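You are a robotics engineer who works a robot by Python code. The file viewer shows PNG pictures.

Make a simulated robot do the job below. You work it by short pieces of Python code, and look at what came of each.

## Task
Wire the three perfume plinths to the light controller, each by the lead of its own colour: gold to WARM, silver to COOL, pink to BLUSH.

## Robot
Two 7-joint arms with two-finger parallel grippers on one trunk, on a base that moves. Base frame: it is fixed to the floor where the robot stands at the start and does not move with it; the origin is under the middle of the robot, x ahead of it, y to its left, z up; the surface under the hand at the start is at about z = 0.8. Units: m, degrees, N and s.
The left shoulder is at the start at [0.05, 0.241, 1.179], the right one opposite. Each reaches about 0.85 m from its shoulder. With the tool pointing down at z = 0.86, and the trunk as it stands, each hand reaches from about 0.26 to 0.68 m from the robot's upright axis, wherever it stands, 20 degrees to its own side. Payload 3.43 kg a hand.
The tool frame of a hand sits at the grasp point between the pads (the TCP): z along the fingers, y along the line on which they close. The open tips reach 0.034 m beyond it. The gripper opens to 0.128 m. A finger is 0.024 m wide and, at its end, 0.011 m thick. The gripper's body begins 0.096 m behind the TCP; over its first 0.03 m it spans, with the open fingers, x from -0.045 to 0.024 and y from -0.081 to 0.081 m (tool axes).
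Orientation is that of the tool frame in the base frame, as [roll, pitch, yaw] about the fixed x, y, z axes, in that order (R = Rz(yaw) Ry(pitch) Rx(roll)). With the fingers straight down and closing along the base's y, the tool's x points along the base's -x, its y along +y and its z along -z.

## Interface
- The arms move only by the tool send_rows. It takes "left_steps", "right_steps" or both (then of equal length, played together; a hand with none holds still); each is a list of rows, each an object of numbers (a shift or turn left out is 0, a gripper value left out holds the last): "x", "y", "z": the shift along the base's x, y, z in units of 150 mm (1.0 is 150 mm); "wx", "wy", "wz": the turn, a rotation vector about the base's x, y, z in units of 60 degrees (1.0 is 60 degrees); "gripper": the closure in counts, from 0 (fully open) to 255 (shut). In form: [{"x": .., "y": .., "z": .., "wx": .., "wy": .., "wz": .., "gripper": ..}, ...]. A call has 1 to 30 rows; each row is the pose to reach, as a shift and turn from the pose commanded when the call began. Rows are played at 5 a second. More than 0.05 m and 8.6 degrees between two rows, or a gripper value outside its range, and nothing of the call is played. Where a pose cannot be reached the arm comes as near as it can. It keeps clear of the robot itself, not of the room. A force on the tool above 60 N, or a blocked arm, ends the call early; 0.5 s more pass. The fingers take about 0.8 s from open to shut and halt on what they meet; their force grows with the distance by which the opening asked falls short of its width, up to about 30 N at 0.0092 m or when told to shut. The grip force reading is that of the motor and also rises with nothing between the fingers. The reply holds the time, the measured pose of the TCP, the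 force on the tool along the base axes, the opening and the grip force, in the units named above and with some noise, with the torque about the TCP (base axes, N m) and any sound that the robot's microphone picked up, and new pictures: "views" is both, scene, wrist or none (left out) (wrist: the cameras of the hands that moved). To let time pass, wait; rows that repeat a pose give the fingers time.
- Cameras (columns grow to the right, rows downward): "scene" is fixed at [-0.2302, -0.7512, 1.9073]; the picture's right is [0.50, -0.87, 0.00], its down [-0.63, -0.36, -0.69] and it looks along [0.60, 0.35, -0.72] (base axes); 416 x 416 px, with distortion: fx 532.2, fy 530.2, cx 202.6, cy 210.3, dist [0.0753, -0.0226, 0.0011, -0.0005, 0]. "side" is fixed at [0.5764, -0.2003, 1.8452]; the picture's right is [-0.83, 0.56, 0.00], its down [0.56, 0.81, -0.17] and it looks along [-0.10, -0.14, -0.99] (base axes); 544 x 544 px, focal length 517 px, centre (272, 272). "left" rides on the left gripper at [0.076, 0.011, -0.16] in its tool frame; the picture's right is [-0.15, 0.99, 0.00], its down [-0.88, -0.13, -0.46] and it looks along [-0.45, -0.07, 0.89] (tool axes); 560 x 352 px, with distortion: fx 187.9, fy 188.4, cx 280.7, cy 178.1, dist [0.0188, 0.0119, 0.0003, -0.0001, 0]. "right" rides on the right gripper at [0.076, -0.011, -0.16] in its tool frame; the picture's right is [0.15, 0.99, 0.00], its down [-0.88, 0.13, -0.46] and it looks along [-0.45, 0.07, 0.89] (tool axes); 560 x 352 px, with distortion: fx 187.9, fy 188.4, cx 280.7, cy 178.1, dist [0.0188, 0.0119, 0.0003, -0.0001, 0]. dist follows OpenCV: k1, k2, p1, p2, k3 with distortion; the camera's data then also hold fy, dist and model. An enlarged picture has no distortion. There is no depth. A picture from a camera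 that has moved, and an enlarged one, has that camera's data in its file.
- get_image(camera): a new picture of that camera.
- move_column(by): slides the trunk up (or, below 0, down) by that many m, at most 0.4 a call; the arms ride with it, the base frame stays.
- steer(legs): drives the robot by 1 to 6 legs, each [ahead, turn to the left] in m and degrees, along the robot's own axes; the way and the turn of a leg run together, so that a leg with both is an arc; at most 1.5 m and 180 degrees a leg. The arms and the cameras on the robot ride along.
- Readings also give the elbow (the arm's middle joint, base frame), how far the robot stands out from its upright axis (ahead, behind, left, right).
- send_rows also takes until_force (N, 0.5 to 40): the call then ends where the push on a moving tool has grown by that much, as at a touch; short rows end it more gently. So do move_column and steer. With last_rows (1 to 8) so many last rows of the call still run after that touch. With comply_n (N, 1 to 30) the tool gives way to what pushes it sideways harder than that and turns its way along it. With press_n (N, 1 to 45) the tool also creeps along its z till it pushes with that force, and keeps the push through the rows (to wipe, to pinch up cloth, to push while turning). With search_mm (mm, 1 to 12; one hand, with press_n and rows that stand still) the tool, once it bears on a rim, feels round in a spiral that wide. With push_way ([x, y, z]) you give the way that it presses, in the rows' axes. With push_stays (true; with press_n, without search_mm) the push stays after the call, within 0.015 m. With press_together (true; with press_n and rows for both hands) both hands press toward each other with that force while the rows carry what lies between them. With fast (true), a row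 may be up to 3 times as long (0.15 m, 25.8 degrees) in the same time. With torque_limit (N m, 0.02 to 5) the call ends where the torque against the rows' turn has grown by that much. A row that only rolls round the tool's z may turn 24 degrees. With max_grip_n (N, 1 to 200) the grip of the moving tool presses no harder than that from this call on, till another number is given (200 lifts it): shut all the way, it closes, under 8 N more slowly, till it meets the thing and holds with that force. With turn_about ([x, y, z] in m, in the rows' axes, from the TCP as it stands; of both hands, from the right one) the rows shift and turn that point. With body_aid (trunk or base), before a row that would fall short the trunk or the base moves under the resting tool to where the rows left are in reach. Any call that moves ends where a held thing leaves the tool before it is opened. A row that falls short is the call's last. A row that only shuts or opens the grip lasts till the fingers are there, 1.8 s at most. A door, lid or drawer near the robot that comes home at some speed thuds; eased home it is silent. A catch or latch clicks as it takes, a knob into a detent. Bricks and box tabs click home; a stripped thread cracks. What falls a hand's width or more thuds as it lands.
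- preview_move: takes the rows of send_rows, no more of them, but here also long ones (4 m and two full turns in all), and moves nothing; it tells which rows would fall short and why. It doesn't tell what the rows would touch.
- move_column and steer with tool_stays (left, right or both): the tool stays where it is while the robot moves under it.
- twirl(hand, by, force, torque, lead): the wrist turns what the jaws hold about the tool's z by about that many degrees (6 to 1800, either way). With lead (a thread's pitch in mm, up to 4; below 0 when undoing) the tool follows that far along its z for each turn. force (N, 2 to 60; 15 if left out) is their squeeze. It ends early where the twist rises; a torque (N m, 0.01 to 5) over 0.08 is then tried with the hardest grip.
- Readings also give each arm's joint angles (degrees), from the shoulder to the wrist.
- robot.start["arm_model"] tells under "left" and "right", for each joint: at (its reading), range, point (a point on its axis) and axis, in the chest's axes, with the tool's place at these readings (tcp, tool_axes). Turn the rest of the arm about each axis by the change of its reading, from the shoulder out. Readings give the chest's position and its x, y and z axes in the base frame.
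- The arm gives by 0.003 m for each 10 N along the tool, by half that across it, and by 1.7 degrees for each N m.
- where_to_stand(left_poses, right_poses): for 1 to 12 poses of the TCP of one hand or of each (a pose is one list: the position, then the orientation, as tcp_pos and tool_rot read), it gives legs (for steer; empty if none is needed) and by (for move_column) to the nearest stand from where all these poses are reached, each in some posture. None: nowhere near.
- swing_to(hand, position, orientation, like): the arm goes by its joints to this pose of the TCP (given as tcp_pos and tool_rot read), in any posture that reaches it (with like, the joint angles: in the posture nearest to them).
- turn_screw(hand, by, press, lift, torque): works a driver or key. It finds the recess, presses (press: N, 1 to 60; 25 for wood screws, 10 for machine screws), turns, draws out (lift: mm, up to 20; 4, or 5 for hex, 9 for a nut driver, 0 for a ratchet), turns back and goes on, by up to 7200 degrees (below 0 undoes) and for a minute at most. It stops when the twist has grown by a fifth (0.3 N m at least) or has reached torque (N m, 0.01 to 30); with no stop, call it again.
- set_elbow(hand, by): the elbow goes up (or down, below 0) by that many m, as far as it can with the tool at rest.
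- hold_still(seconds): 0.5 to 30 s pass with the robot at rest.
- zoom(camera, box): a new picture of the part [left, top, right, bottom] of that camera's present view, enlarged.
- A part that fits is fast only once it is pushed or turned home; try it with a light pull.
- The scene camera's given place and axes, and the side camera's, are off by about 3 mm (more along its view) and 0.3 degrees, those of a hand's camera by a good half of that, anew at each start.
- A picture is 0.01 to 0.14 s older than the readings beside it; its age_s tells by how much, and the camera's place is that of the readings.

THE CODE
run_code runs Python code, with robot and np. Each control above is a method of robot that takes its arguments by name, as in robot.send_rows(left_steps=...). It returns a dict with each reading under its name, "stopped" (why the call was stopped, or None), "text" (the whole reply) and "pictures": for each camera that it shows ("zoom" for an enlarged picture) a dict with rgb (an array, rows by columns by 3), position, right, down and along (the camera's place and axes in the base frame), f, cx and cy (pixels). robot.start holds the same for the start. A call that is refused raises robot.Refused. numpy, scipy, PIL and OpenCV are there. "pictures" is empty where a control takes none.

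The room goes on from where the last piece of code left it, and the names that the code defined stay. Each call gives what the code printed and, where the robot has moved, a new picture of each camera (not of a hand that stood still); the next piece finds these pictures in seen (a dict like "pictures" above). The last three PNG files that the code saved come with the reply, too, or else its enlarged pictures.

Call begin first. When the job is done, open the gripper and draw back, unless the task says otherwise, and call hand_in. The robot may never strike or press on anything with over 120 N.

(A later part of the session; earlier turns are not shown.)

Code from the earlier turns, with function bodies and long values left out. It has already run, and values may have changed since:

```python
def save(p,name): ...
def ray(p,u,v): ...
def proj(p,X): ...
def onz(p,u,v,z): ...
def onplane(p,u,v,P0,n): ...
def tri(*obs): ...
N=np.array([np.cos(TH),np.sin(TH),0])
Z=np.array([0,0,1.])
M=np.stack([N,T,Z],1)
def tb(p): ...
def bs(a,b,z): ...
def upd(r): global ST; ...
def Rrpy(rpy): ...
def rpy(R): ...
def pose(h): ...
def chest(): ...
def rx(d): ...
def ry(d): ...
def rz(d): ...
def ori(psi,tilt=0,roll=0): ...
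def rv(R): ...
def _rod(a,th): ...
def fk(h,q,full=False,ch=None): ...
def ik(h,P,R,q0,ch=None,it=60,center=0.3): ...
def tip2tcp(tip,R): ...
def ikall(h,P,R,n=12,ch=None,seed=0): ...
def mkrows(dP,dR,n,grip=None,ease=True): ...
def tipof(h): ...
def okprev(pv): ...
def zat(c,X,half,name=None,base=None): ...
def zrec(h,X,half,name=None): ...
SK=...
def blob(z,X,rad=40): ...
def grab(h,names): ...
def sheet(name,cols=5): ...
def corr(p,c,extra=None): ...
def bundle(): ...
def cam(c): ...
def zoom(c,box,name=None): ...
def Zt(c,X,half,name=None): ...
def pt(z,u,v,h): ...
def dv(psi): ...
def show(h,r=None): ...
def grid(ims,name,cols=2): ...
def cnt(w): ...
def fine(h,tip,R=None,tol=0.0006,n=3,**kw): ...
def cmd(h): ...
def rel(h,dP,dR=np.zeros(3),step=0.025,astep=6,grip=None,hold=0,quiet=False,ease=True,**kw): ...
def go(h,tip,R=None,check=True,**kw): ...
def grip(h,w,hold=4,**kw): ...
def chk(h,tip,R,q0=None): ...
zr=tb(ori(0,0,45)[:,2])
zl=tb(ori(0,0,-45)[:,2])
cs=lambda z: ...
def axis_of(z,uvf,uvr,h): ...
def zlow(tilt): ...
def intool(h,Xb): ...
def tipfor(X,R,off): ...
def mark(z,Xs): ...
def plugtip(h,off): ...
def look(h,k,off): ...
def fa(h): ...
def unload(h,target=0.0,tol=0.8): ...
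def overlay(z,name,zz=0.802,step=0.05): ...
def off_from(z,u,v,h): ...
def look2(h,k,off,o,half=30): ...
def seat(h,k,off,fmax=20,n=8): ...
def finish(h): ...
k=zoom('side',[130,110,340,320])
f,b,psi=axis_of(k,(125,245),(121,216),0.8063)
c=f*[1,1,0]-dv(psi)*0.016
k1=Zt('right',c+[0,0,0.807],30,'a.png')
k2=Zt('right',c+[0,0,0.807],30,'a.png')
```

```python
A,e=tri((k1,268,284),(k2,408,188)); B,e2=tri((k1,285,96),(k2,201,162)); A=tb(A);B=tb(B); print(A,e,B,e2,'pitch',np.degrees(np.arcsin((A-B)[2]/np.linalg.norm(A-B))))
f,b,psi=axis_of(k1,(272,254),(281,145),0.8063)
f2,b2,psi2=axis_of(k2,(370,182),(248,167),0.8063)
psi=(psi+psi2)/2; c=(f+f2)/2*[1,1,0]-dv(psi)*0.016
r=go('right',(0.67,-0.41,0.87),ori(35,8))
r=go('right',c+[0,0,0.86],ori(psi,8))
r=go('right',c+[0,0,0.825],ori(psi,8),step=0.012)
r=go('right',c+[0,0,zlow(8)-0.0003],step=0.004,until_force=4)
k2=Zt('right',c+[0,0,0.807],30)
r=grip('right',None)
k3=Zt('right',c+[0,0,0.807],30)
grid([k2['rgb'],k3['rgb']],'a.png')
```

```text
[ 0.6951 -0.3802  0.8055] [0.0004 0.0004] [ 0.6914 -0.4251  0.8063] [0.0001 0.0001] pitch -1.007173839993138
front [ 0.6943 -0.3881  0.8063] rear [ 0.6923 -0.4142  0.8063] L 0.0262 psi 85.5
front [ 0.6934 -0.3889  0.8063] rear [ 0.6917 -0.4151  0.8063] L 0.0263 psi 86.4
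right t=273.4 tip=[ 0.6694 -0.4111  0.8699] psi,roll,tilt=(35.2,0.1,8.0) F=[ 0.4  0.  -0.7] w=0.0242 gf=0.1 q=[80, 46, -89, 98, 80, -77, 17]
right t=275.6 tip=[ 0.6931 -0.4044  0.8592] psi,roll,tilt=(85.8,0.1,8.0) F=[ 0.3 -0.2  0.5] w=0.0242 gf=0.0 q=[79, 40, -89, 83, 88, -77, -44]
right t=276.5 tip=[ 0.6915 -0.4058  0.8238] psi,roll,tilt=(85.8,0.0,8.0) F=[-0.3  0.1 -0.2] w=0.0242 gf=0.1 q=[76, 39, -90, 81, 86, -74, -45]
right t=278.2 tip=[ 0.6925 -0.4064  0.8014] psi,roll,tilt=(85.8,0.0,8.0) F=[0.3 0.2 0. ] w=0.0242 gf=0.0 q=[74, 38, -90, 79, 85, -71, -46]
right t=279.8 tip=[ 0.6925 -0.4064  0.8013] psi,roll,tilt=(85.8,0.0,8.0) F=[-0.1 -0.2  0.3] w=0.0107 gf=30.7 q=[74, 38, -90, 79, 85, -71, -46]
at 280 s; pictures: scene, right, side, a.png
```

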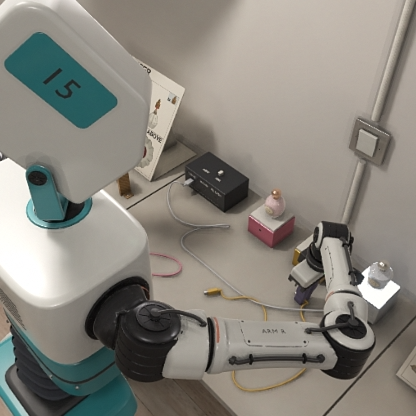

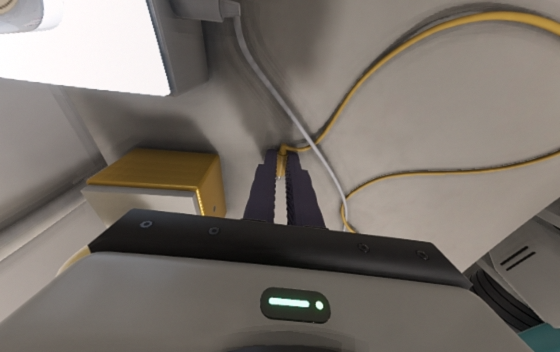

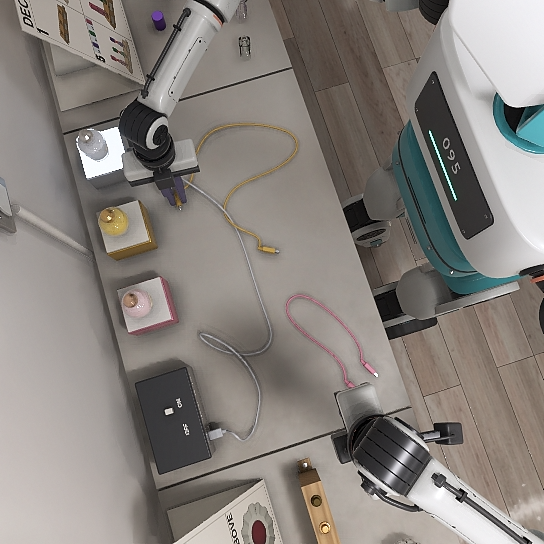

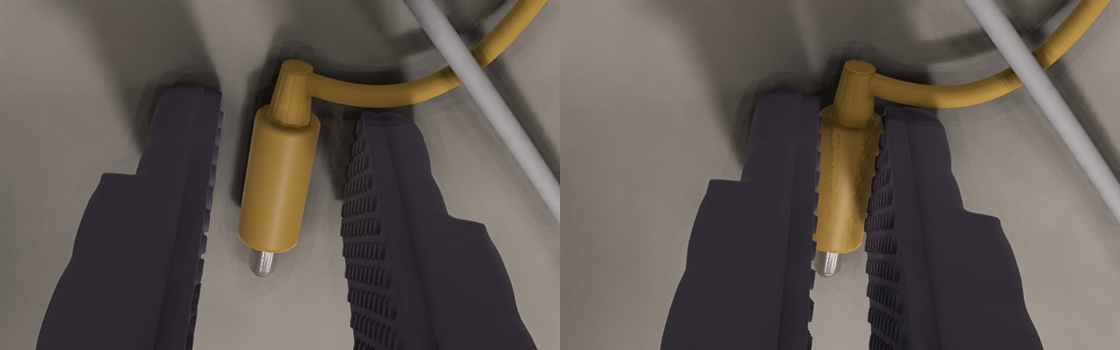

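```python
OFFR=off_from(k3,267,274,0.8063); print(OFFR); OFFR[1]=0.0003
r=go('right',(0.695,-0.35,0.825),ori(45,8),step=0.01,until_force=3)
Rin=ori(0,8)
r=go('right',tipfor(SK['gold']+[-0.03,0,0.0],Rin,OFFR),Rin,step=0.01,until_force=3)
r=go('right',tipfor(SK['gold']+[-0.008,0,0.0],Rin,OFFR),Rin,step=0.005,hold=1)
r=go('left',(0.58,-0.02,1.0),ori(-35,15),grip=cnt(0.06))
r=go('left',(0.66,-0.16,0.94),ori(-65,30),hold=2)
ka,kb=look2('right','gold',OFFR,['left'])
```

```text
[-0.0252  0.0009 -0.0015]
right t=282.6 tip=[ 0.6957 -0.3501  0.8256] psi,roll,tilt=(45.1,-0.3,7.9) F=[ 0.8 -0.1 -0.4] w=0.0107 gf=29.9 q=[76, 34, -91, 86, 77, -73, 8]
right t=284.6 tip=[ 0.7039 -0.3605  0.8355] psi,roll,tilt=(-0.0,-0.2,7.9) F=[ 0.6  0.8 -0.1] w=0.0107 gf=29.6 q=[77, 32, -90, 86, 73, -78, 56]
right t=285.8 tip=[ 0.7263 -0.3611  0.8369] psi,roll,tilt=(0.2,-0.1,7.9) F=[-0.3  0.4 -0.8] w=0.0107 gf=29.6 q=[77, 30, -90, 80, 74, -77, 52]
left t=287.6 tip=[ 0.5806 -0.0207  1.0003] psi,roll,tilt=(-35.2,0.1,14.7) F=[-0.3  0.6  0.8] w=0.0598 gf=0.0 q=[91, 58, -80, 126, 88, -86, 34]
left t=289.5 tip=[ 0.6601 -0.1588  0.9392] psi,roll,tilt=(-65.1,-0.0,30.1) F=[0.5 0.2 0. ] w=0.0598 gf=0.0 q=[80, 41, -84, 107, 82, -61, 1]
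plug tip - socket (mm) [-8.0424  1.0609  0.0886]
at 290 s; pictures: scene, right, left, side, a.png, b.png
```

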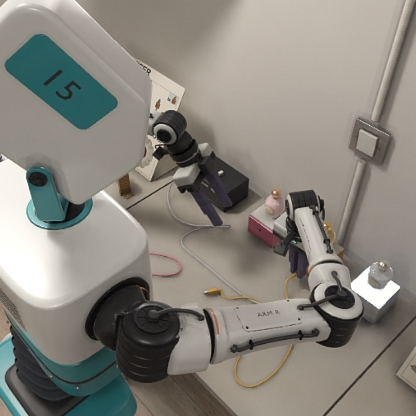

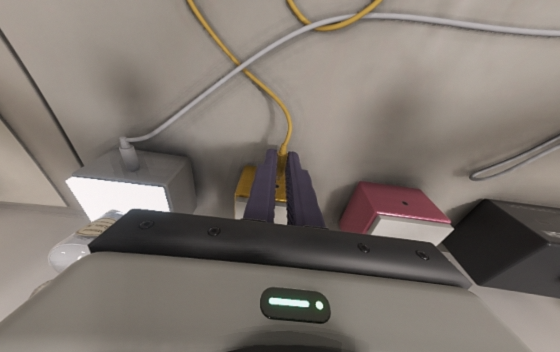

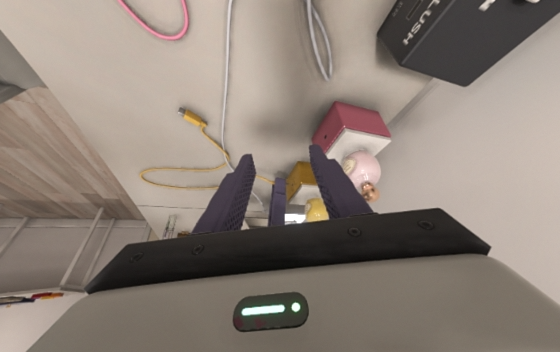

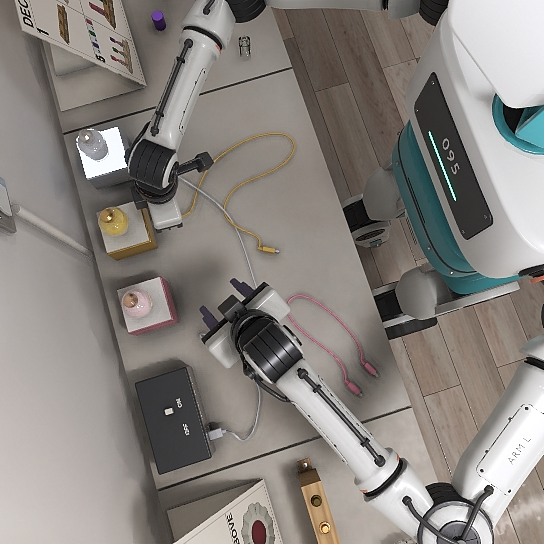

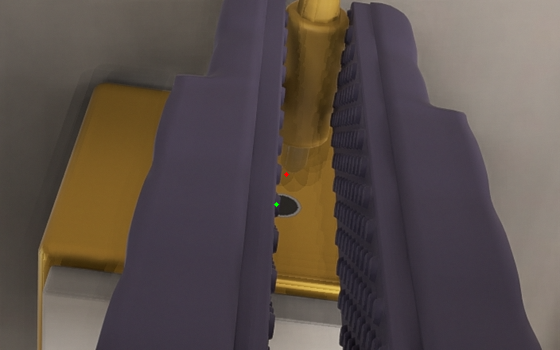

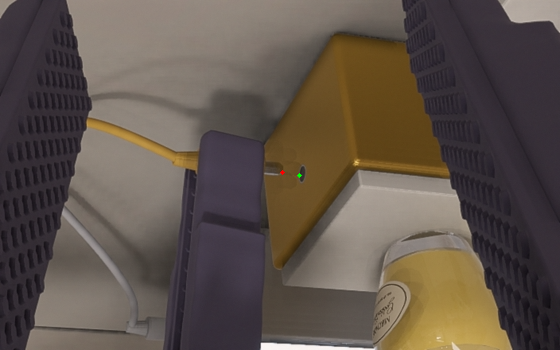

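```python
r=rel('right',M@np.array([0.016,0,0]),step=0.0008,ease=False,until_force=4)
ka,kb=look2('right','gold',OFFR,['left'])
```

```text
right t=292.7 tip=[ 0.7366 -0.3619  0.8371] psi,roll,tilt=(-0.0,-0.1,8.1) F=[ 1.3 -0.   2. ] w=0.0107 gf=29.5 q=[77, 28, -89, 77, 74, -77, 50]
    ["stopped in row 14 (right hand): the force on the tool changed by as much as was asked; the commanded pose now lies on the row's line, as far along as the tool got"]
plug tip - socket (mm) [ 1.7679 -0.5002  1.8402]
at 293 s; pictures: scene, right, side, a.png, b.png
```

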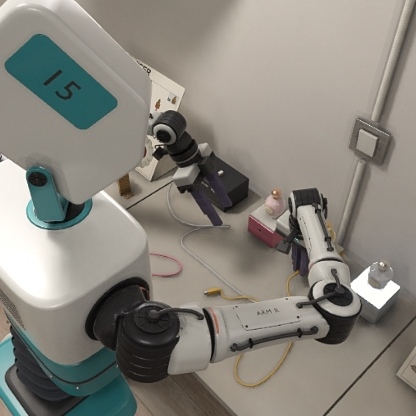

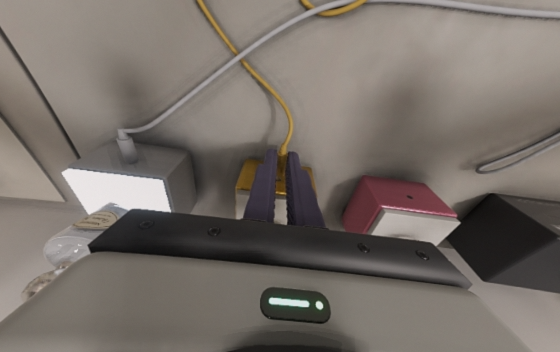

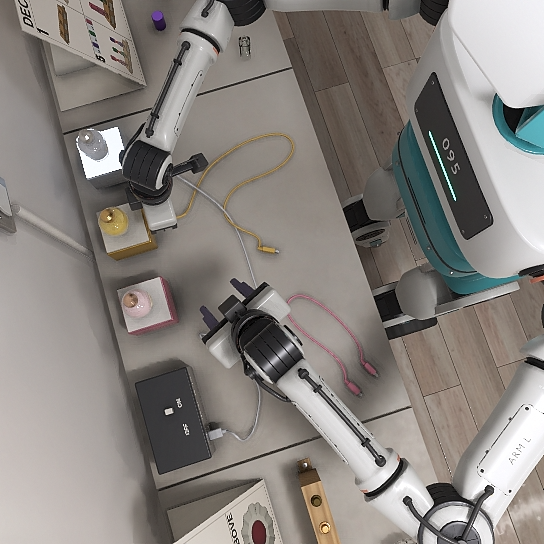

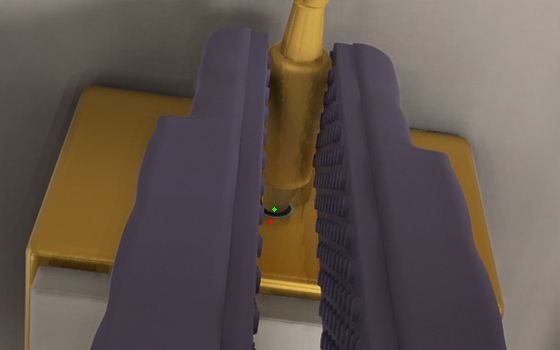

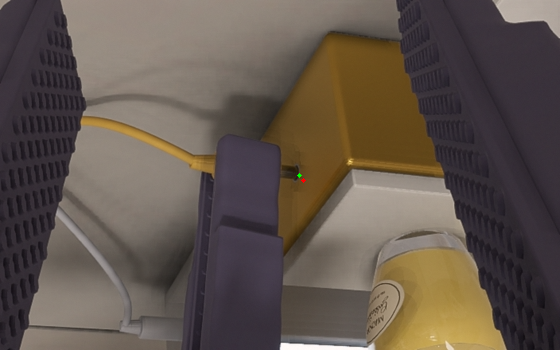

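```python
r=rel('right',Z*0.0004)
print(seat('right','gold',OFFR))
ka,kb=look2('right','gold',OFFR,['left'])
```

```text
right t=293.2 tip=[ 0.7354 -0.3608  0.8353] psi,roll,tilt=(-0.0,-0.1,7.9) F=[-0.2  0.  -0.4] w=0.0107 gf=30.0 q=[77, 28, -89, 77, 74, -77, 50]
right t=294.3 tip=[ 0.7371 -0.361   0.836 ] psi,roll,tilt=(0.1,-0.1,7.8) F=[-3.4 -0.6  0.6] w=0.0107 gf=30.0 q=[77, 28, -89, 76, 74, -77, 50]
   depth [2.3 0.5 0.6]
right t=295.5 tip=[ 0.7382 -0.3621  0.8364] psi,roll,tilt=(0.1,-0.1,7.5) F=[-5.  -0.6  1.4] w=0.0107 gf=30.0 q=[77, 27, -89, 75, 74, -77, 49]
   depth [ 3.4 -0.6  0.8]
right t=296.6 tip=[ 0.7405 -0.3612  0.8366] psi,roll,tilt=(-0.0,-0.2,7.4) F=[-9.3 -1.3  2.9] w=0.0107 gf=29.6 q=[77, 27, -89, 74, 74, -77, 49]
   depth [5.7 0.2 1. ]
right t=297.9 tip=[ 0.7433 -0.362   0.8361] psi,roll,tilt=(0.1,-0.2,7.2) F=[-8.9 -3.   2.3] w=0.0107 gf=30.7 q=[77, 26, -89, 73, 75, -78, 48]
    ['heard: snap']
   depth [ 8.5 -0.5  0.4]
right t=298.9 tip=[ 0.7454 -0.3625  0.8359] psi,roll,tilt=(-0.1,-0.2,7.1) F=[-11.2  -2.1   4. ] w=0.0107 gf=29.8 q=[77, 26, -89, 72, 75, -78, 47]
   depth [10.6 -1.1  0.1]
True
plug tip - socket (mm) [10.6121 -1.144   0.128 ]
at 299 s; pictures: scene, right, side, a.png, b.png
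```

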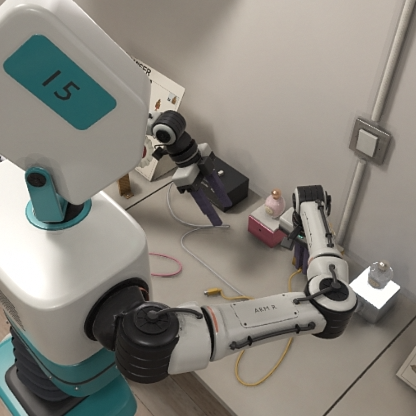

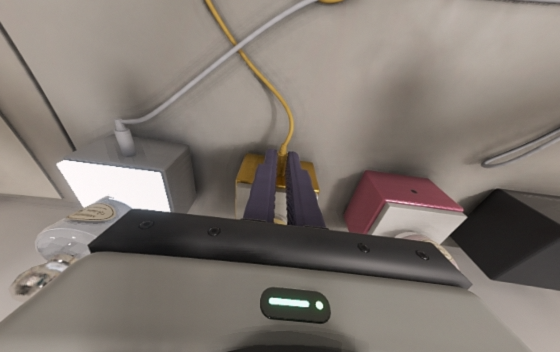

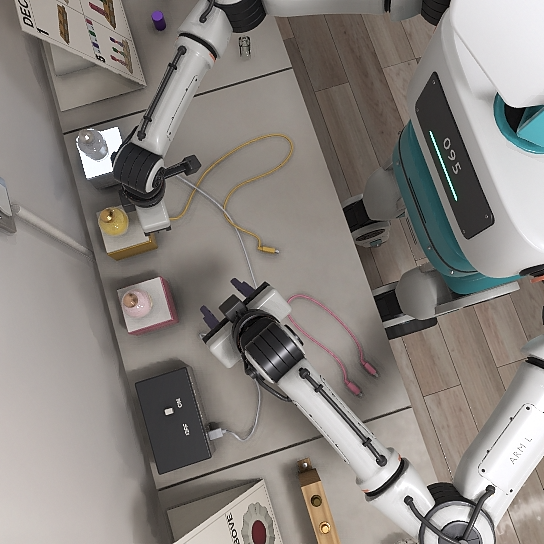

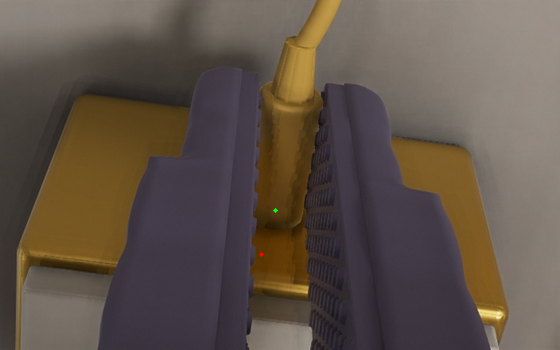

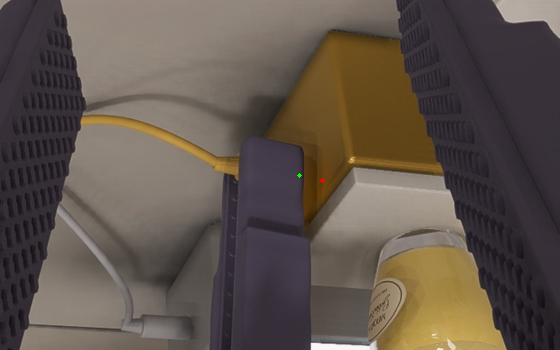

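```python
r=go('left',(0.58,-0.02,1.02),ori(-25,10))
r=go('left',(0.52,0.10,1.02),ori(0,0))
finish('right')
r=go('right',(0.60,-0.42,0.97),ori(40,0))
k=Zt('side',(0.545,-0.25,0.805),30,'b.png')
```

```text
left t=301.7 tip=[ 0.58   -0.0196  1.0204] psi,roll,tilt=(-25.0,0.1,10.1) F=[ 0.  -0.1  0.5] w=0.0598 gf=0.0 q=[96, 52, -82, 122, 93, -92, 45]
left t=303.4 tip=[0.5193 0.0998 1.0201] psi,roll,tilt=(0.1,0.0,0.2) F=[0.  0.  0.1] w=0.0598 gf=0.1 q=[96, 72, -80, 125, 101, -102, 55]
  F [-12.   -1.9   3. ] tip [ 0.7454 -0.3625  0.8359]
  F [-3.4 -0.6  1. ] tip [ 0.7454 -0.3625  0.8357]
  F [-2.9 -1.1  0. ] tip [ 0.7455 -0.3625  0.8357]
  F [-1.  -0.7 -1.4] tip [ 0.7455 -0.3626  0.8356]
  F [ 0.2 -1.   0.2] tip [ 0.7455 -0.3626  0.8356]
  F [1.2 1.2 0.7] tip [ 0.7455 -0.3625  0.8356]
  F [ 2.1  1.9 -1.2] tip [ 0.7455 -0.3625  0.8356]
  F [0.4 1.3 0.6] tip [ 0.7455 -0.3625  0.8356]
right t=311.8 tip=[ 0.7455 -0.3625  0.8356] psi,roll,tilt=(0.1,0.0,8.0) F=[ 0.2  0.5 -0.7] w=0.0295 gf=0.1 q=[77, 27, -89, 74, 74, -77, 48]
right t=313.3 tip=[ 0.7366 -0.3606  0.8683] psi,roll,tilt=(0.1,0.1,8.0) F=[0.1 0.7 0. ] w=0.0295 gf=0.1 q=[79, 29, -87, 79, 75, -81, 50]
right t=314.6 tip=[ 0.7073 -0.3625  0.9157] psi,roll,tilt=(0.1,0.1,8.0) F=[ 0.1  0.4 -0.1] w=0.0295 gf=0.1 q=[84, 33, -86, 89, 78, -86, 55]
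right t=316.5 tip=[ 0.6005 -0.4188  0.9705] psi,roll,tilt=(39.8,-0.2,0.1) F=[ 0.5  0.7 -0.6] w=0.0295 gf=0.0 q=[88, 49, -81, 109, 91, -97, 20]
at 316 s; pictures: scene, right, left, side, b.png
```

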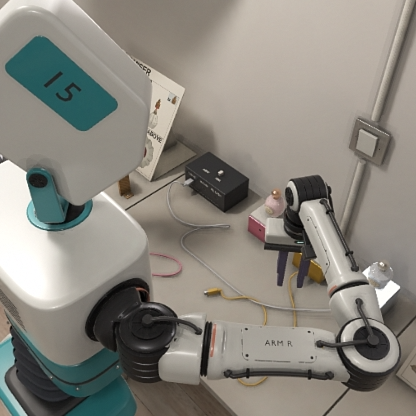

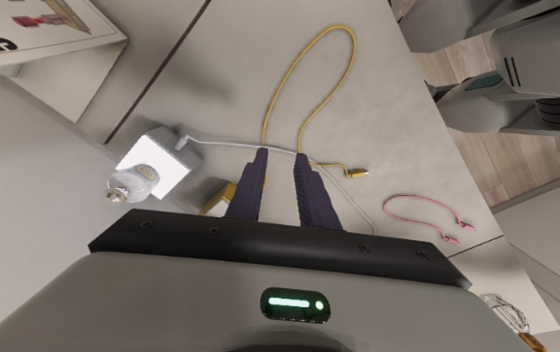

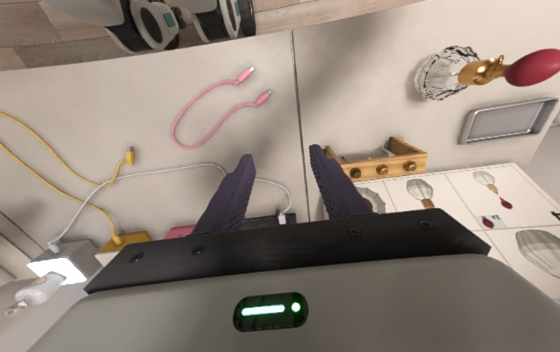

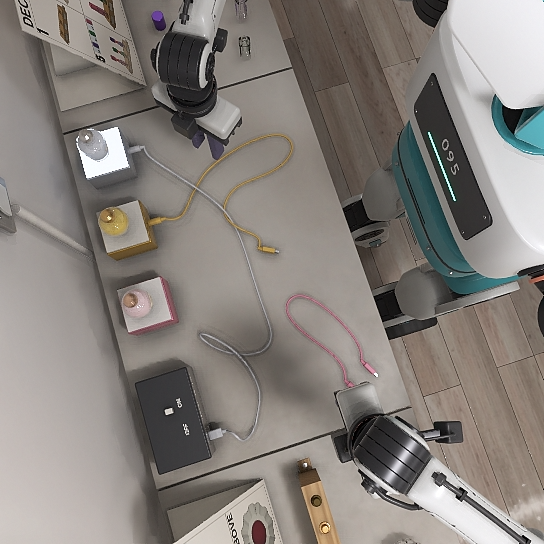

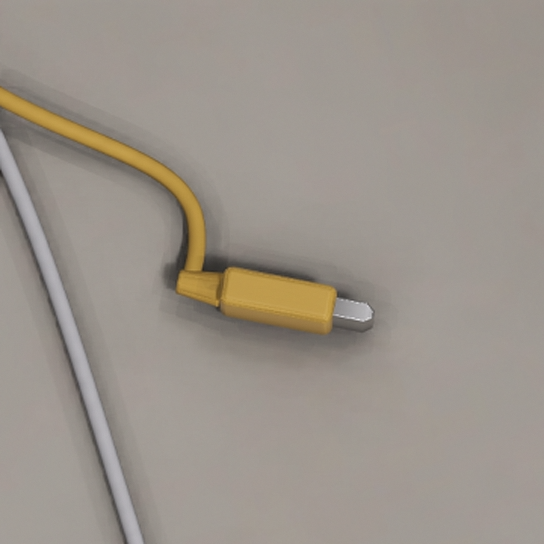

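```python
f,b,psi=axis_of(k,(334,311),(222,293),0.808)
c=f*[1,1,0]+dv(psi)*0.003
r=go('right',c+[0.02,-0.05,0.92],ori(100,0),grip=cnt(0.026))
r=go('right',c+[0,0,0.84],ori(psi,0),hold=1)
k1=Zt('right',c+[0,0,0.807]-dv(psi)*0.012,30,'a.png')
```

```text
front [ 0.5337 -0.2364  0.808 ] rear [ 0.5565 -0.248   0.808 ] L 0.0257 psi 153.0
right t=319.1 tip=[ 0.5508 -0.2842  0.9201] psi,roll,tilt=(99.8,0.1,-0.1) F=[ 0.2 -0.2  0.9] w=0.0256 gf=0.1 q=[83, 30, -87, 112, 85, -92, -18]
right t=321.3 tip=[ 0.5304 -0.2359  0.8399] psi,roll,tilt=(153.0,0.0,-0.0) F=[-0.1 -0.4 -0.1] w=0.0256 gf=0.0 q=[78, 20, -97, 108, 76, -83, -64]
at 321 s; pictures: scene, right, side, a.png
```

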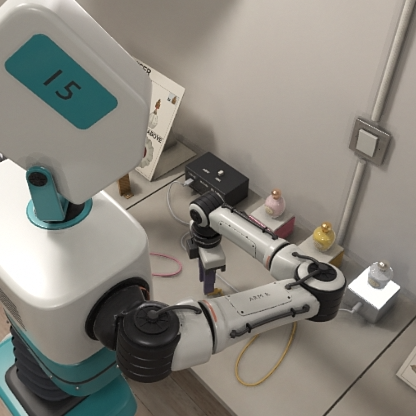

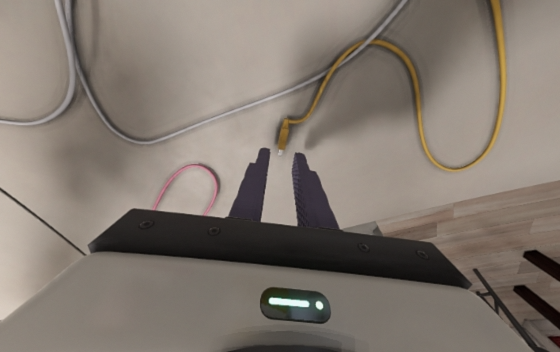

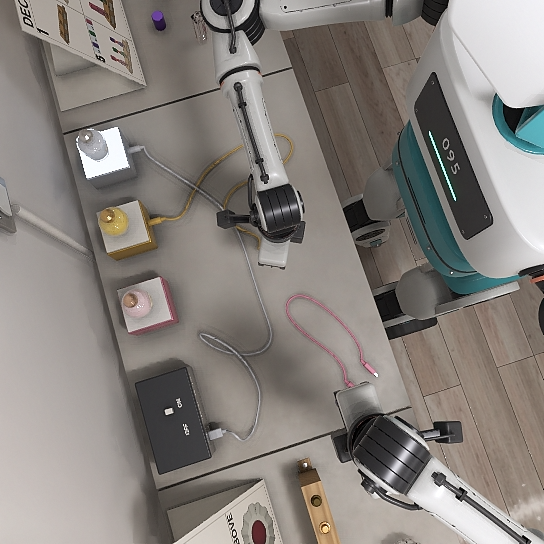

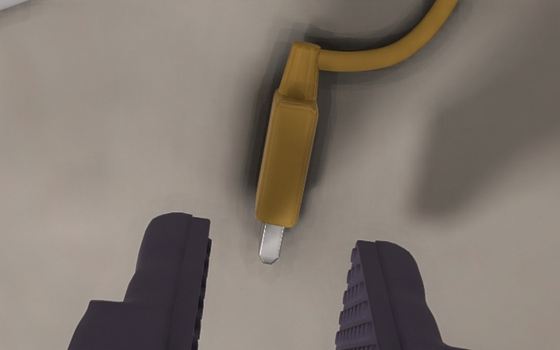

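```python
f,b,psi=axis_of(k1,(277,223),(297,103),0.8155)
c=(f*[1,1,0]+dv(psi)*0.003+c)/2
r=go('right',c+[0,0,0.822],ori(psi,0))
r=go('right',c+[0,0,0.802],step=0.004,until_force=4)
k2=Zt('right',c+[0,0,0.807]-dv(psi)*0.01,30)
r=grip('right',None)
k3=Zt('right',c+[0,0,0.807]-dv(psi)*0.01,30)
r=go('right',c+[0.02,0,0.86],step=0.012)
k4=Zt('right',tipof('right')+[0,0,0.005]-dv(psi)*0.01,30)
grid([k2['rgb'],k3['rgb'],k4['rgb']],'a.png')
```

```text
front [ 0.534  -0.237   0.8155] rear [ 0.556  -0.2485  0.8155] L 0.0249 psi 152.5
right t=322.0 tip=[ 0.5312 -0.2354  0.8216] psi,roll,tilt=(152.5,0.1,0.1) F=[-0.8  0.1  0.3] w=0.0256 gf=0.1 q=[77, 20, -98, 107, 74, -82, -64]
right t=323.3 tip=[ 0.5315 -0.2363  0.8025] psi,roll,tilt=(152.5,0.1,-0.0) F=[ 0.5 -0.   0.3] w=0.0256 gf=0.1 q=[75, 20, -99, 105, 72, -80, -65]
right t=324.9 tip=[ 0.5313 -0.2362  0.8025] psi,roll,tilt=(152.5,0.1,-0.0) F=[-0.8 -0.4 -0.2] w=0.008 gf=30.1 q=[75, 20, -99, 105, 72, -80, -65]
right t=326.5 tip=[ 0.5518 -0.2347  0.8581] psi,roll,tilt=(152.5,0.1,-0.0) F=[-1.1 -0.5  0.1] w=0.008 gf=30.1 q=[81, 20, -95, 105, 80, -84, -67]
at 326 s; pictures: scene, right, side, a.png
```

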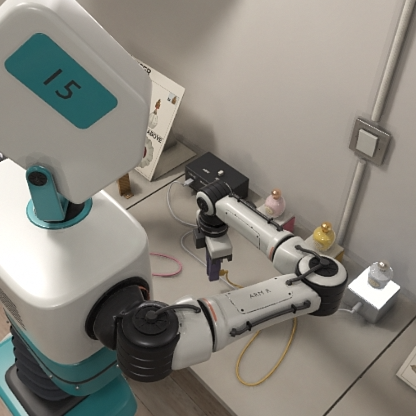

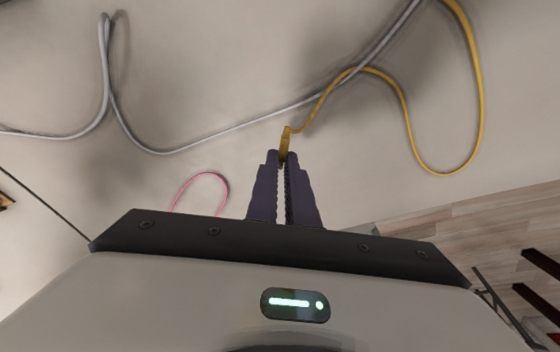

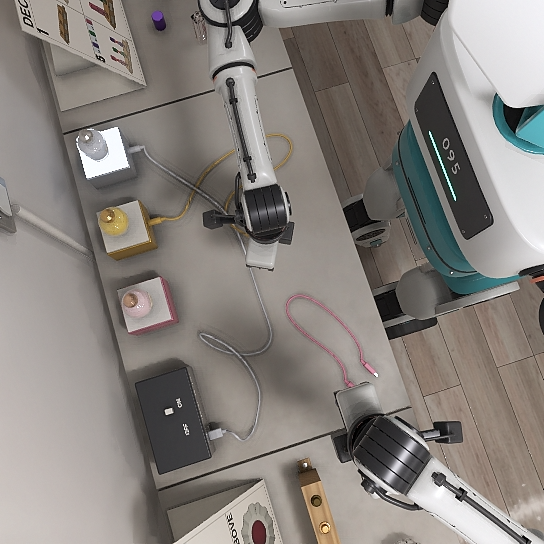

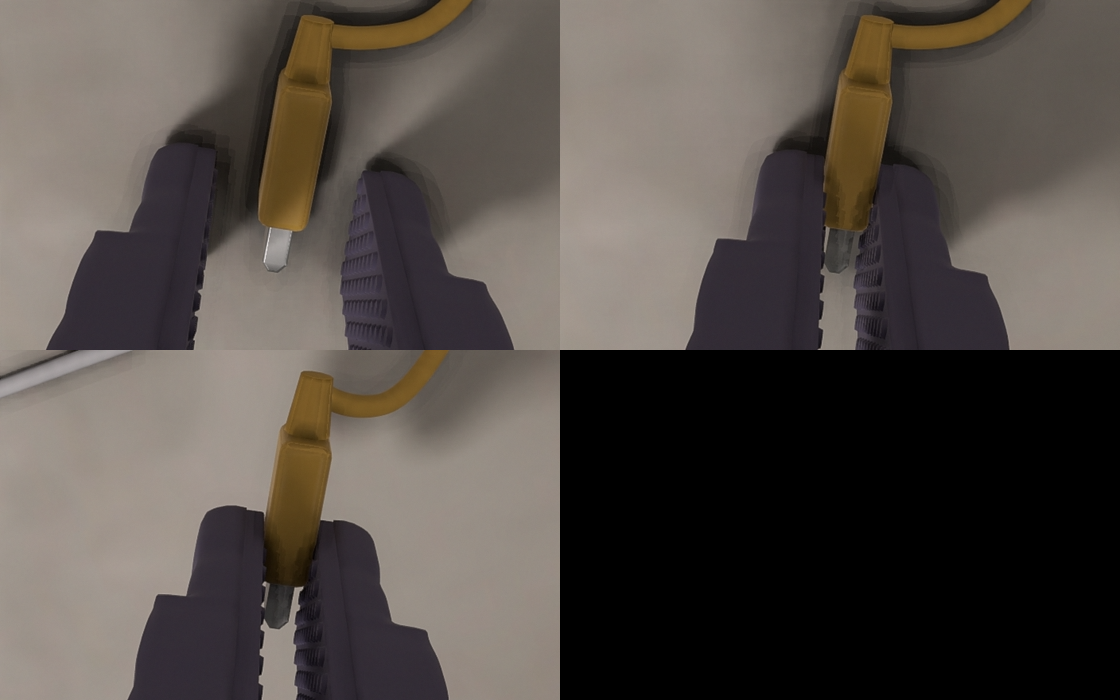

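```python
r=go('right',(0.63,-0.21,0.88),ori(80,0),step=0.012,until_force=3)
r=go('right',(0.63,-0.19,0.91),ori(0,0,10),step=0.012,until_force=3)
H0=np.array([0.62,-0.18,0.91])
r=go('right',H0+zr*0.0055,ori(0,0,45),step=0.015)
r=go('left',(0.57,-0.0,1.0),ori(0,0,-25),grip=cnt(0.03))
r=go('left',H0+[-0.028,0,0]-zl*0.10,ori(0,0,-45))
r=go('left',H0+[-0.028,0,0]-zl*0.035,ori(0,0,-45),hold=2)
kl=Zt('left',H0+[-0.015,0,0],30,'a.png'); kr=Zt('right',H0+[-0.015,0,0],30,'b.png')
```

```text
right t=330.4 tip=[ 0.6296 -0.2096  0.8807] psi,roll,tilt=(80.0,-0.0,0.1) F=[ 0.7 -0.3  0. ] w=0.008 gf=29.4 q=[80, 12, -88, 84, 80, -89, -8]
right t=333.8 tip=[ 0.6296 -0.1903  0.91  ] psi,roll,tilt=(0.0,10.0,0.1) F=[-0.4  1.   0. ] w=0.008 gf=30.0 q=[78, 16, -81, 89, 82, -86, 71]
right t=335.3 tip=[ 0.6214 -0.1763  0.9079] psi,roll,tilt=(0.0,45.2,0.0) F=[-0.6  0.3  0.4] w=0.008 gf=29.6 q=[58, 35, -68, 98, 92, -59, 50]
left t=337.7 tip=[0.5697 0.0001 0.9996] psi,roll,tilt=(0.2,-24.7,0.2) F=[-0.7  0.2  0.6] w=0.0297 gf=0.0 q=[85, 68, -78, 116, 108, -79, 47]
left t=339.3 tip=[ 0.5922 -0.1095  0.9805] psi,roll,tilt=(0.1,-45.0,-0.1) F=[ 0.1  0.  -0.2] w=0.0297 gf=0.2 q=[74, 61, -79, 111, 114, -57, 40]
left t=340.4 tip=[ 0.5905 -0.1551  0.9343] psi,roll,tilt=(0.2,-44.8,-0.3) F=[ 0.5 -0.7 -1. ] w=0.0297 gf=0.0 q=[70, 53, -83, 110, 106, -50, 45]
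at 340 s; pictures: scene, right, left, side, a.png, b.png
```

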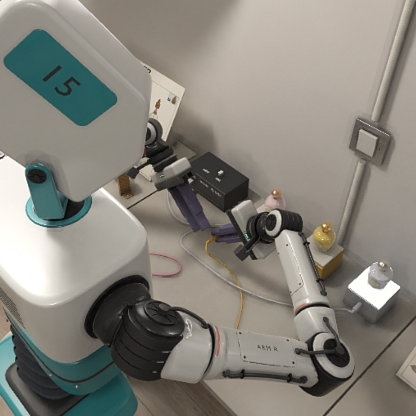

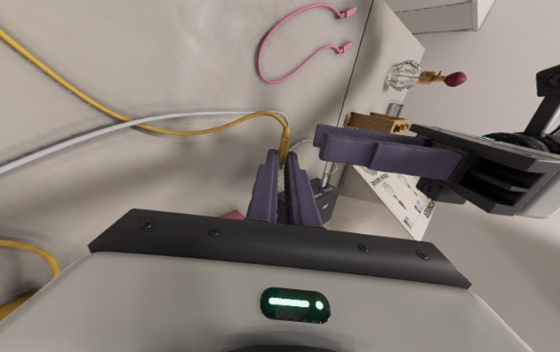

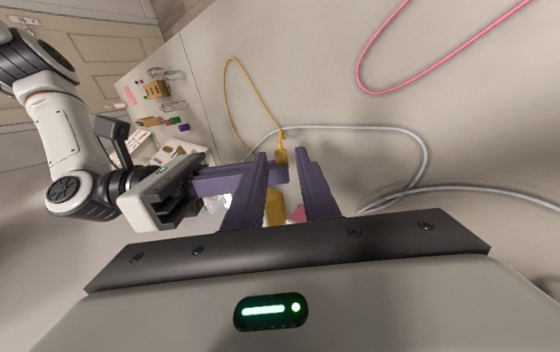

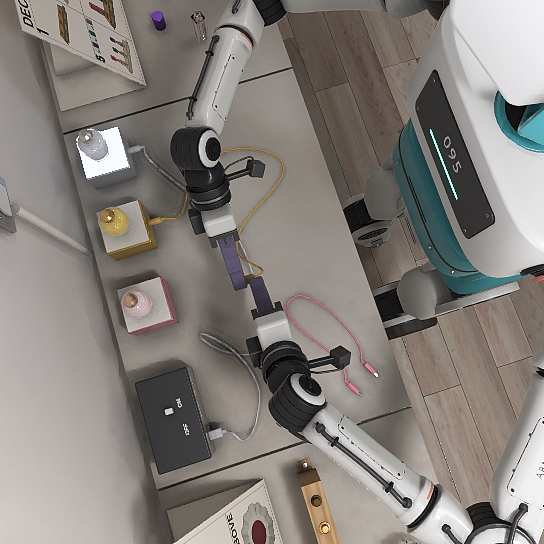

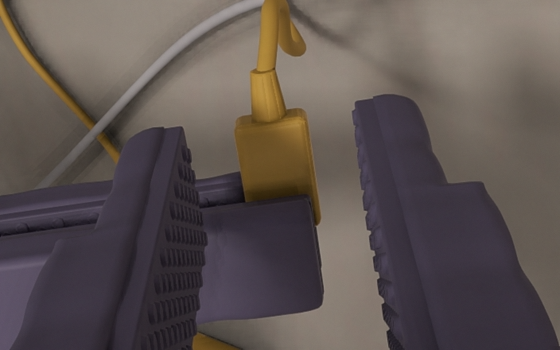

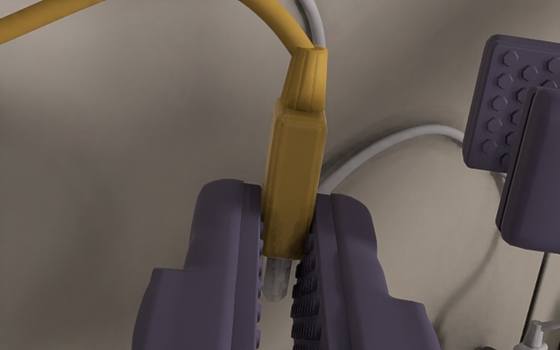

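```python
def take(kl,corners,relief=None):
    ps=[]
    for uv in corners:
        p=tb(onplane(kl,*uv,bs(*(H0-zl*0.003)),M@(-zl)))-H0; ps.append((p[0],p@zr)); print(uv,'a %.4f w %.4f'%ps[-1])
    return np.array(ps)
X,e=tri((kl,263,73),(kr,309,48)); print('relief end',tb(X)-H0,e)
ps=take(kl,[(235,122),(307,114),(245,201),(316,196)])
w=ps[:,1].mean(); 
tgt=H0+[-0.0275,0,0]+zr*w
r=go('left',tgt+zl*0.009,ori(0,0,-45),step=0.004,until_force=4)
k1=Zt('left',H0+[-0.015,0,0],30); k2=Zt('right',H0+[-0.015,0,0],30)
if not r['stopped']:
    r=grip('left',None); show('right')
k3=Zt('left',H0+[-0.015,0,0],30); k4=Zt('right',H0+[-0.015,0,0],30)
grid([k['rgb'] for k in(k1,k2,k3,k4)],'a.png')
```

```text
relief end [-0.0381  0.0008  0.001 ] [0.0003 0.0003]
(235, 122) a -0.0292 w -0.0074
(307, 114) a -0.0288 w 0.0080
(245, 201) a -0.0110 w -0.0082
(316, 196) a -0.0099 w 0.0075
left t=343.1 tip=[ 0.5938 -0.1861  0.9037] psi,roll,tilt=(0.3,-44.8,-0.3) F=[ 0.1 -0.1 -1. ] w=0.0297 gf=0.1 q=[68, 47, -85, 107, 101, -47, 47]
left t=344.6 tip=[ 0.5935 -0.1866  0.904 ] psi,roll,tilt=(0.1,-45.0,0.0) F=[ 1.3 -2.   2. ] w=0.0148 gf=30.0 q=[68, 47, -85, 107, 101, -46, 47]
right t=344.6 tip=[ 0.6196 -0.1753  0.906 ] psi,roll,tilt=(-0.1,45.0,-0.3) F=[-1.6  2.9 -2. ] w=0.008 gf=29.9 q=[57, 35, -68, 98, 92, -58, 50]
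at 345 s; pictures: scene, left, side, a.png
```

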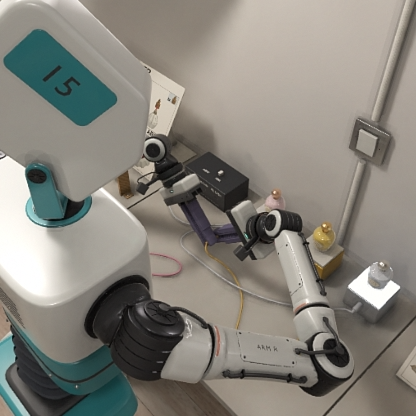

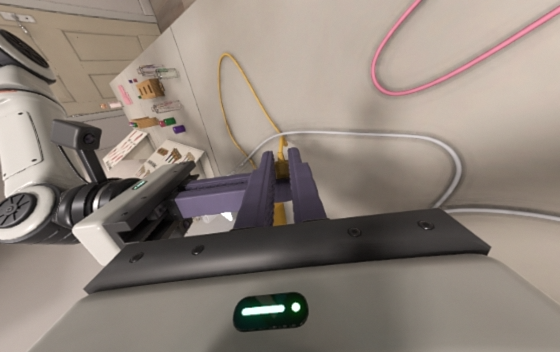

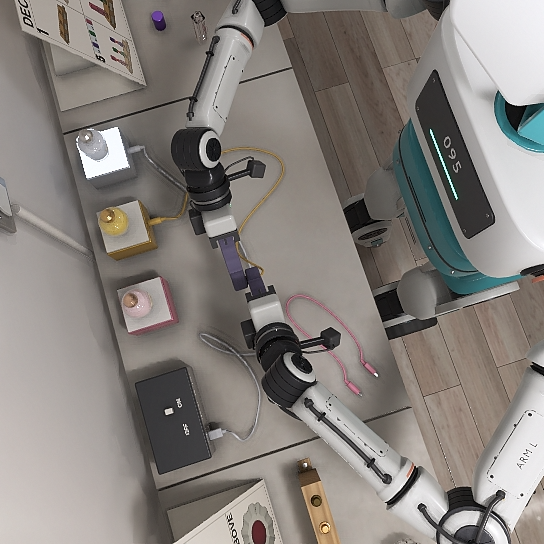

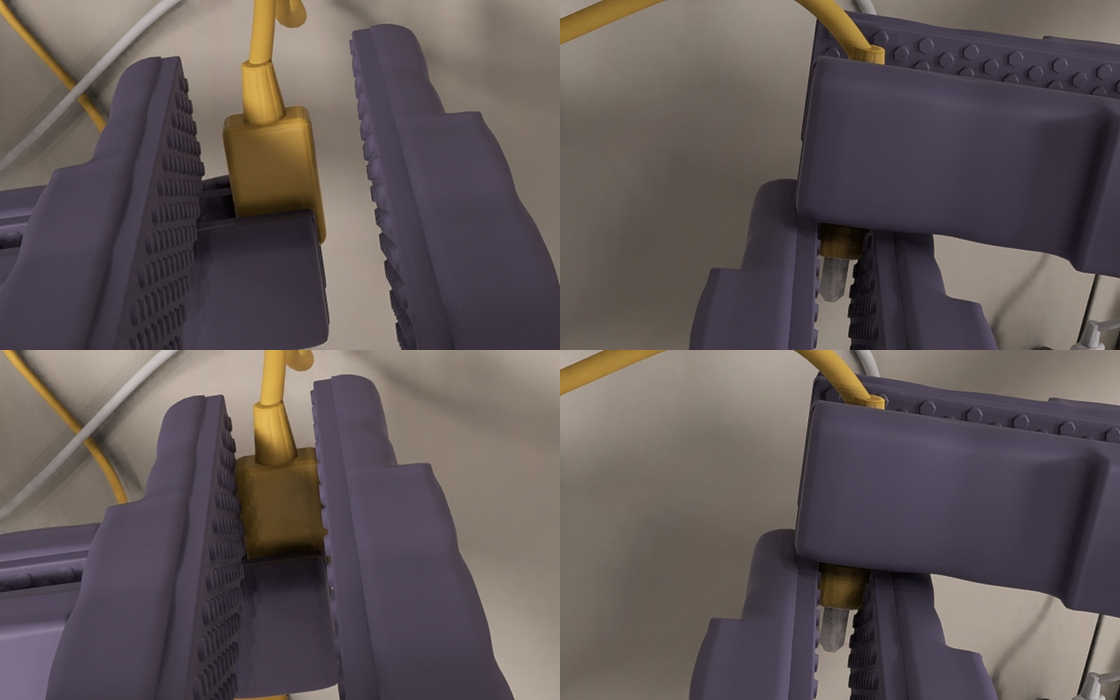

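```python
r=grip('right',0.04)
r=go('right',H0-zr*0.035+[0.005,0,0],ori(0,0,45),step=0.01,hold=2); show('left')
kl=Zt('left',H0+[-0.005,0,0],30,'a.png'); kr=Zt('right',H0+[-0.005,0,0],30,'b.png'); ks=Zt('side',H0+[-0.005,0,0],35,'c.png')
```

```text
right t=346.2 tip=[ 0.6198 -0.1762  0.9059] psi,roll,tilt=(-0.1,45.0,-0.3) F=[ 0.2 -1.2  0.4] w=0.0399 gf=0.0 q=[57, 35, -68, 98, 92, -58, 50]
right t=347.7 tip=[ 0.6254 -0.2039  0.9339] psi,roll,tilt=(0.0,45.0,-0.1) F=[-0.3  0.   0.4] w=0.0399 gf=0.0 q=[59, 39, -65, 100, 96, -62, 48]
left t=347.7 tip=[ 0.5922 -0.1863  0.9042] psi,roll,tilt=(0.1,-45.0,0.0) F=[-0.7  0.4 -1.1] w=0.0148 gf=29.9 q=[68, 47, -85, 107, 101, -46, 47]
at 348 s; pictures: scene, right, side, a.png, b.png, c.png
```

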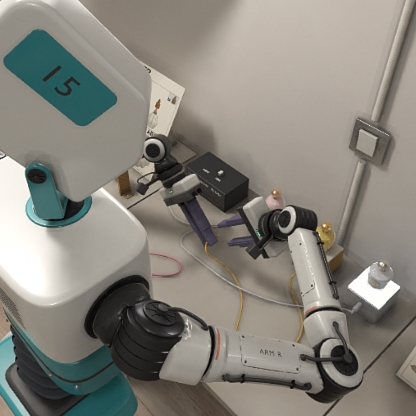

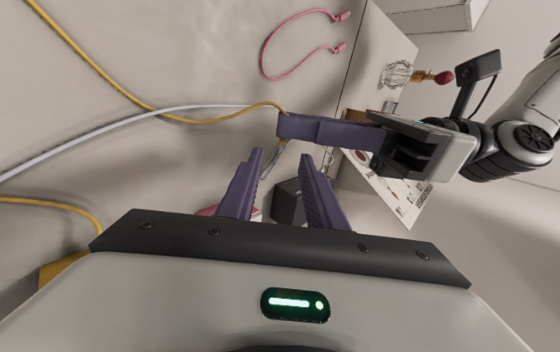

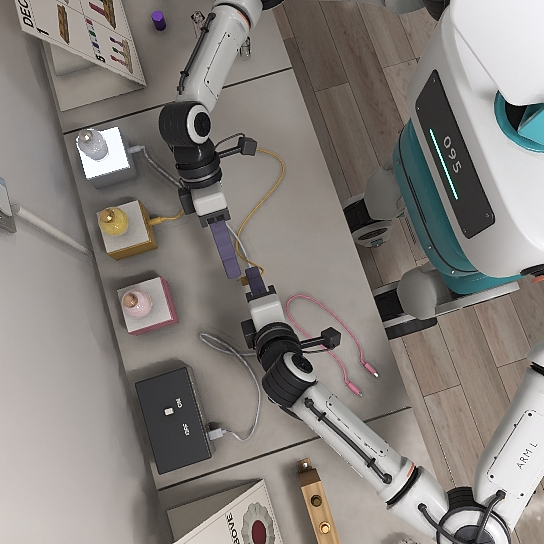

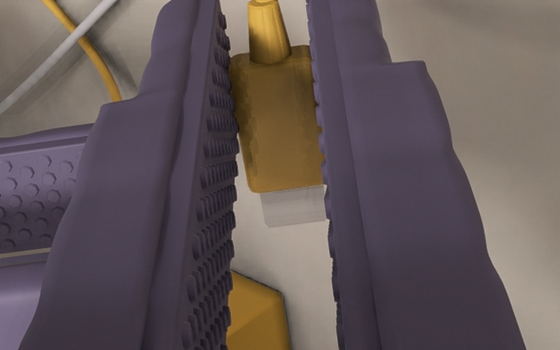

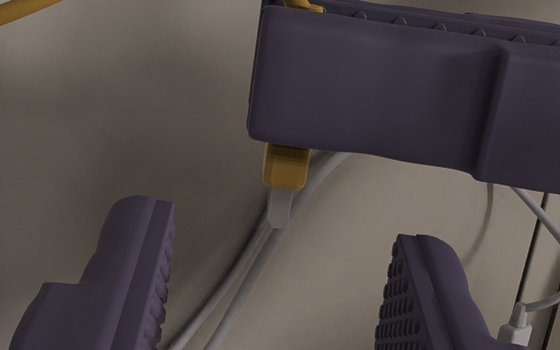

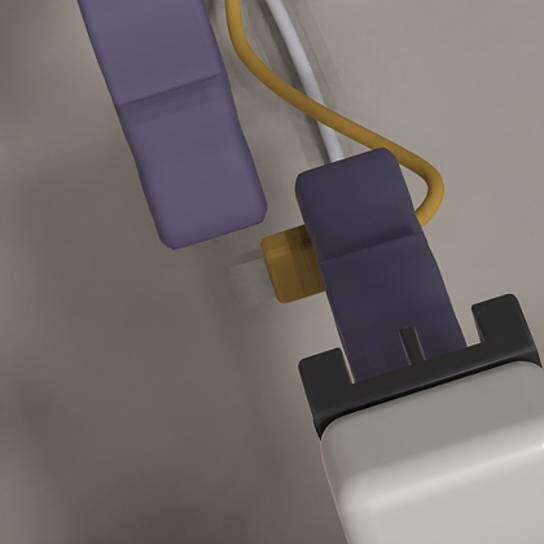

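```python
X,e=tri((kl,299,224),(kr,278,221),(ks,235,281)); OFF=intool('left',X); print(OFF,e)
r=go('right',(0.56,-0.42,1.02),ori(0,0,10))
r=go('left',(0.60,-0.06,0.92),ori(0,0,-10),step=0.012,until_force=3)
Rin=ori(0,0,0)
r=go('left',(0.64,0.018,0.88),Rin,step=0.012,until_force=3)
r=go('left',tipfor(SK['warm']+[-0.035,0,0.008],Rin,OFF),Rin,step=0.012,until_force=3)
r=go('left',tipfor(SK['warm']+[-0.008,0,0],Rin,OFF),Rin,step=0.006,hold=2)
ka,kb=look2('left','warm',OFF,['scene'])
```

```text
[-0.0332  0.0014 -0.0091] [0.0012 0.0009 0.0014]
right t=350.2 tip=[ 0.5589 -0.4198  1.0191] psi,roll,tilt=(0.0,9.9,0.2) F=[ 0.   0.  -0.2] w=0.0399 gf=0.0 q=[80, 59, -64, 118, 98, -99, 59]
left t=355.1 tip=[ 0.6003 -0.0595  0.9201] psi,roll,tilt=(0.0,-10.2,-0.0) F=[0.8 0.5 0.6] w=0.0148 gf=30.1 q=[87, 46, -92, 109, 91, -78, 63]
left t=359.2 tip=[0.6395 0.0185 0.8796] psi,roll,tilt=(-0.1,0.1,0.2) F=[-0.2  0.1  0.1] w=0.0148 gf=29.9 q=[85, 46, -95, 99, 85, -82, 54]
left t=362.3 tip=[0.6924 0.0172 0.8399] psi,roll,tilt=(-0.1,0.0,0.1) F=[ 0.3 -0.7  1. ] w=0.0148 gf=30.0 q=[83, 38, -98, 83, 86, -76, 46]
left t=363.7 tip=[0.7189 0.0164 0.8306] psi,roll,tilt=(-0.1,-0.1,0.3) F=[ 0.5 -0.9 -0.6] w=0.0148 gf=29.9 q=[82, 34, -98, 74, 86, -76, 41]
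plug tip - socket (mm) [-7.7611 -0.8843 -0.6263]
at 364 s; pictures: scene, right, left, side, a.png, b.png
```

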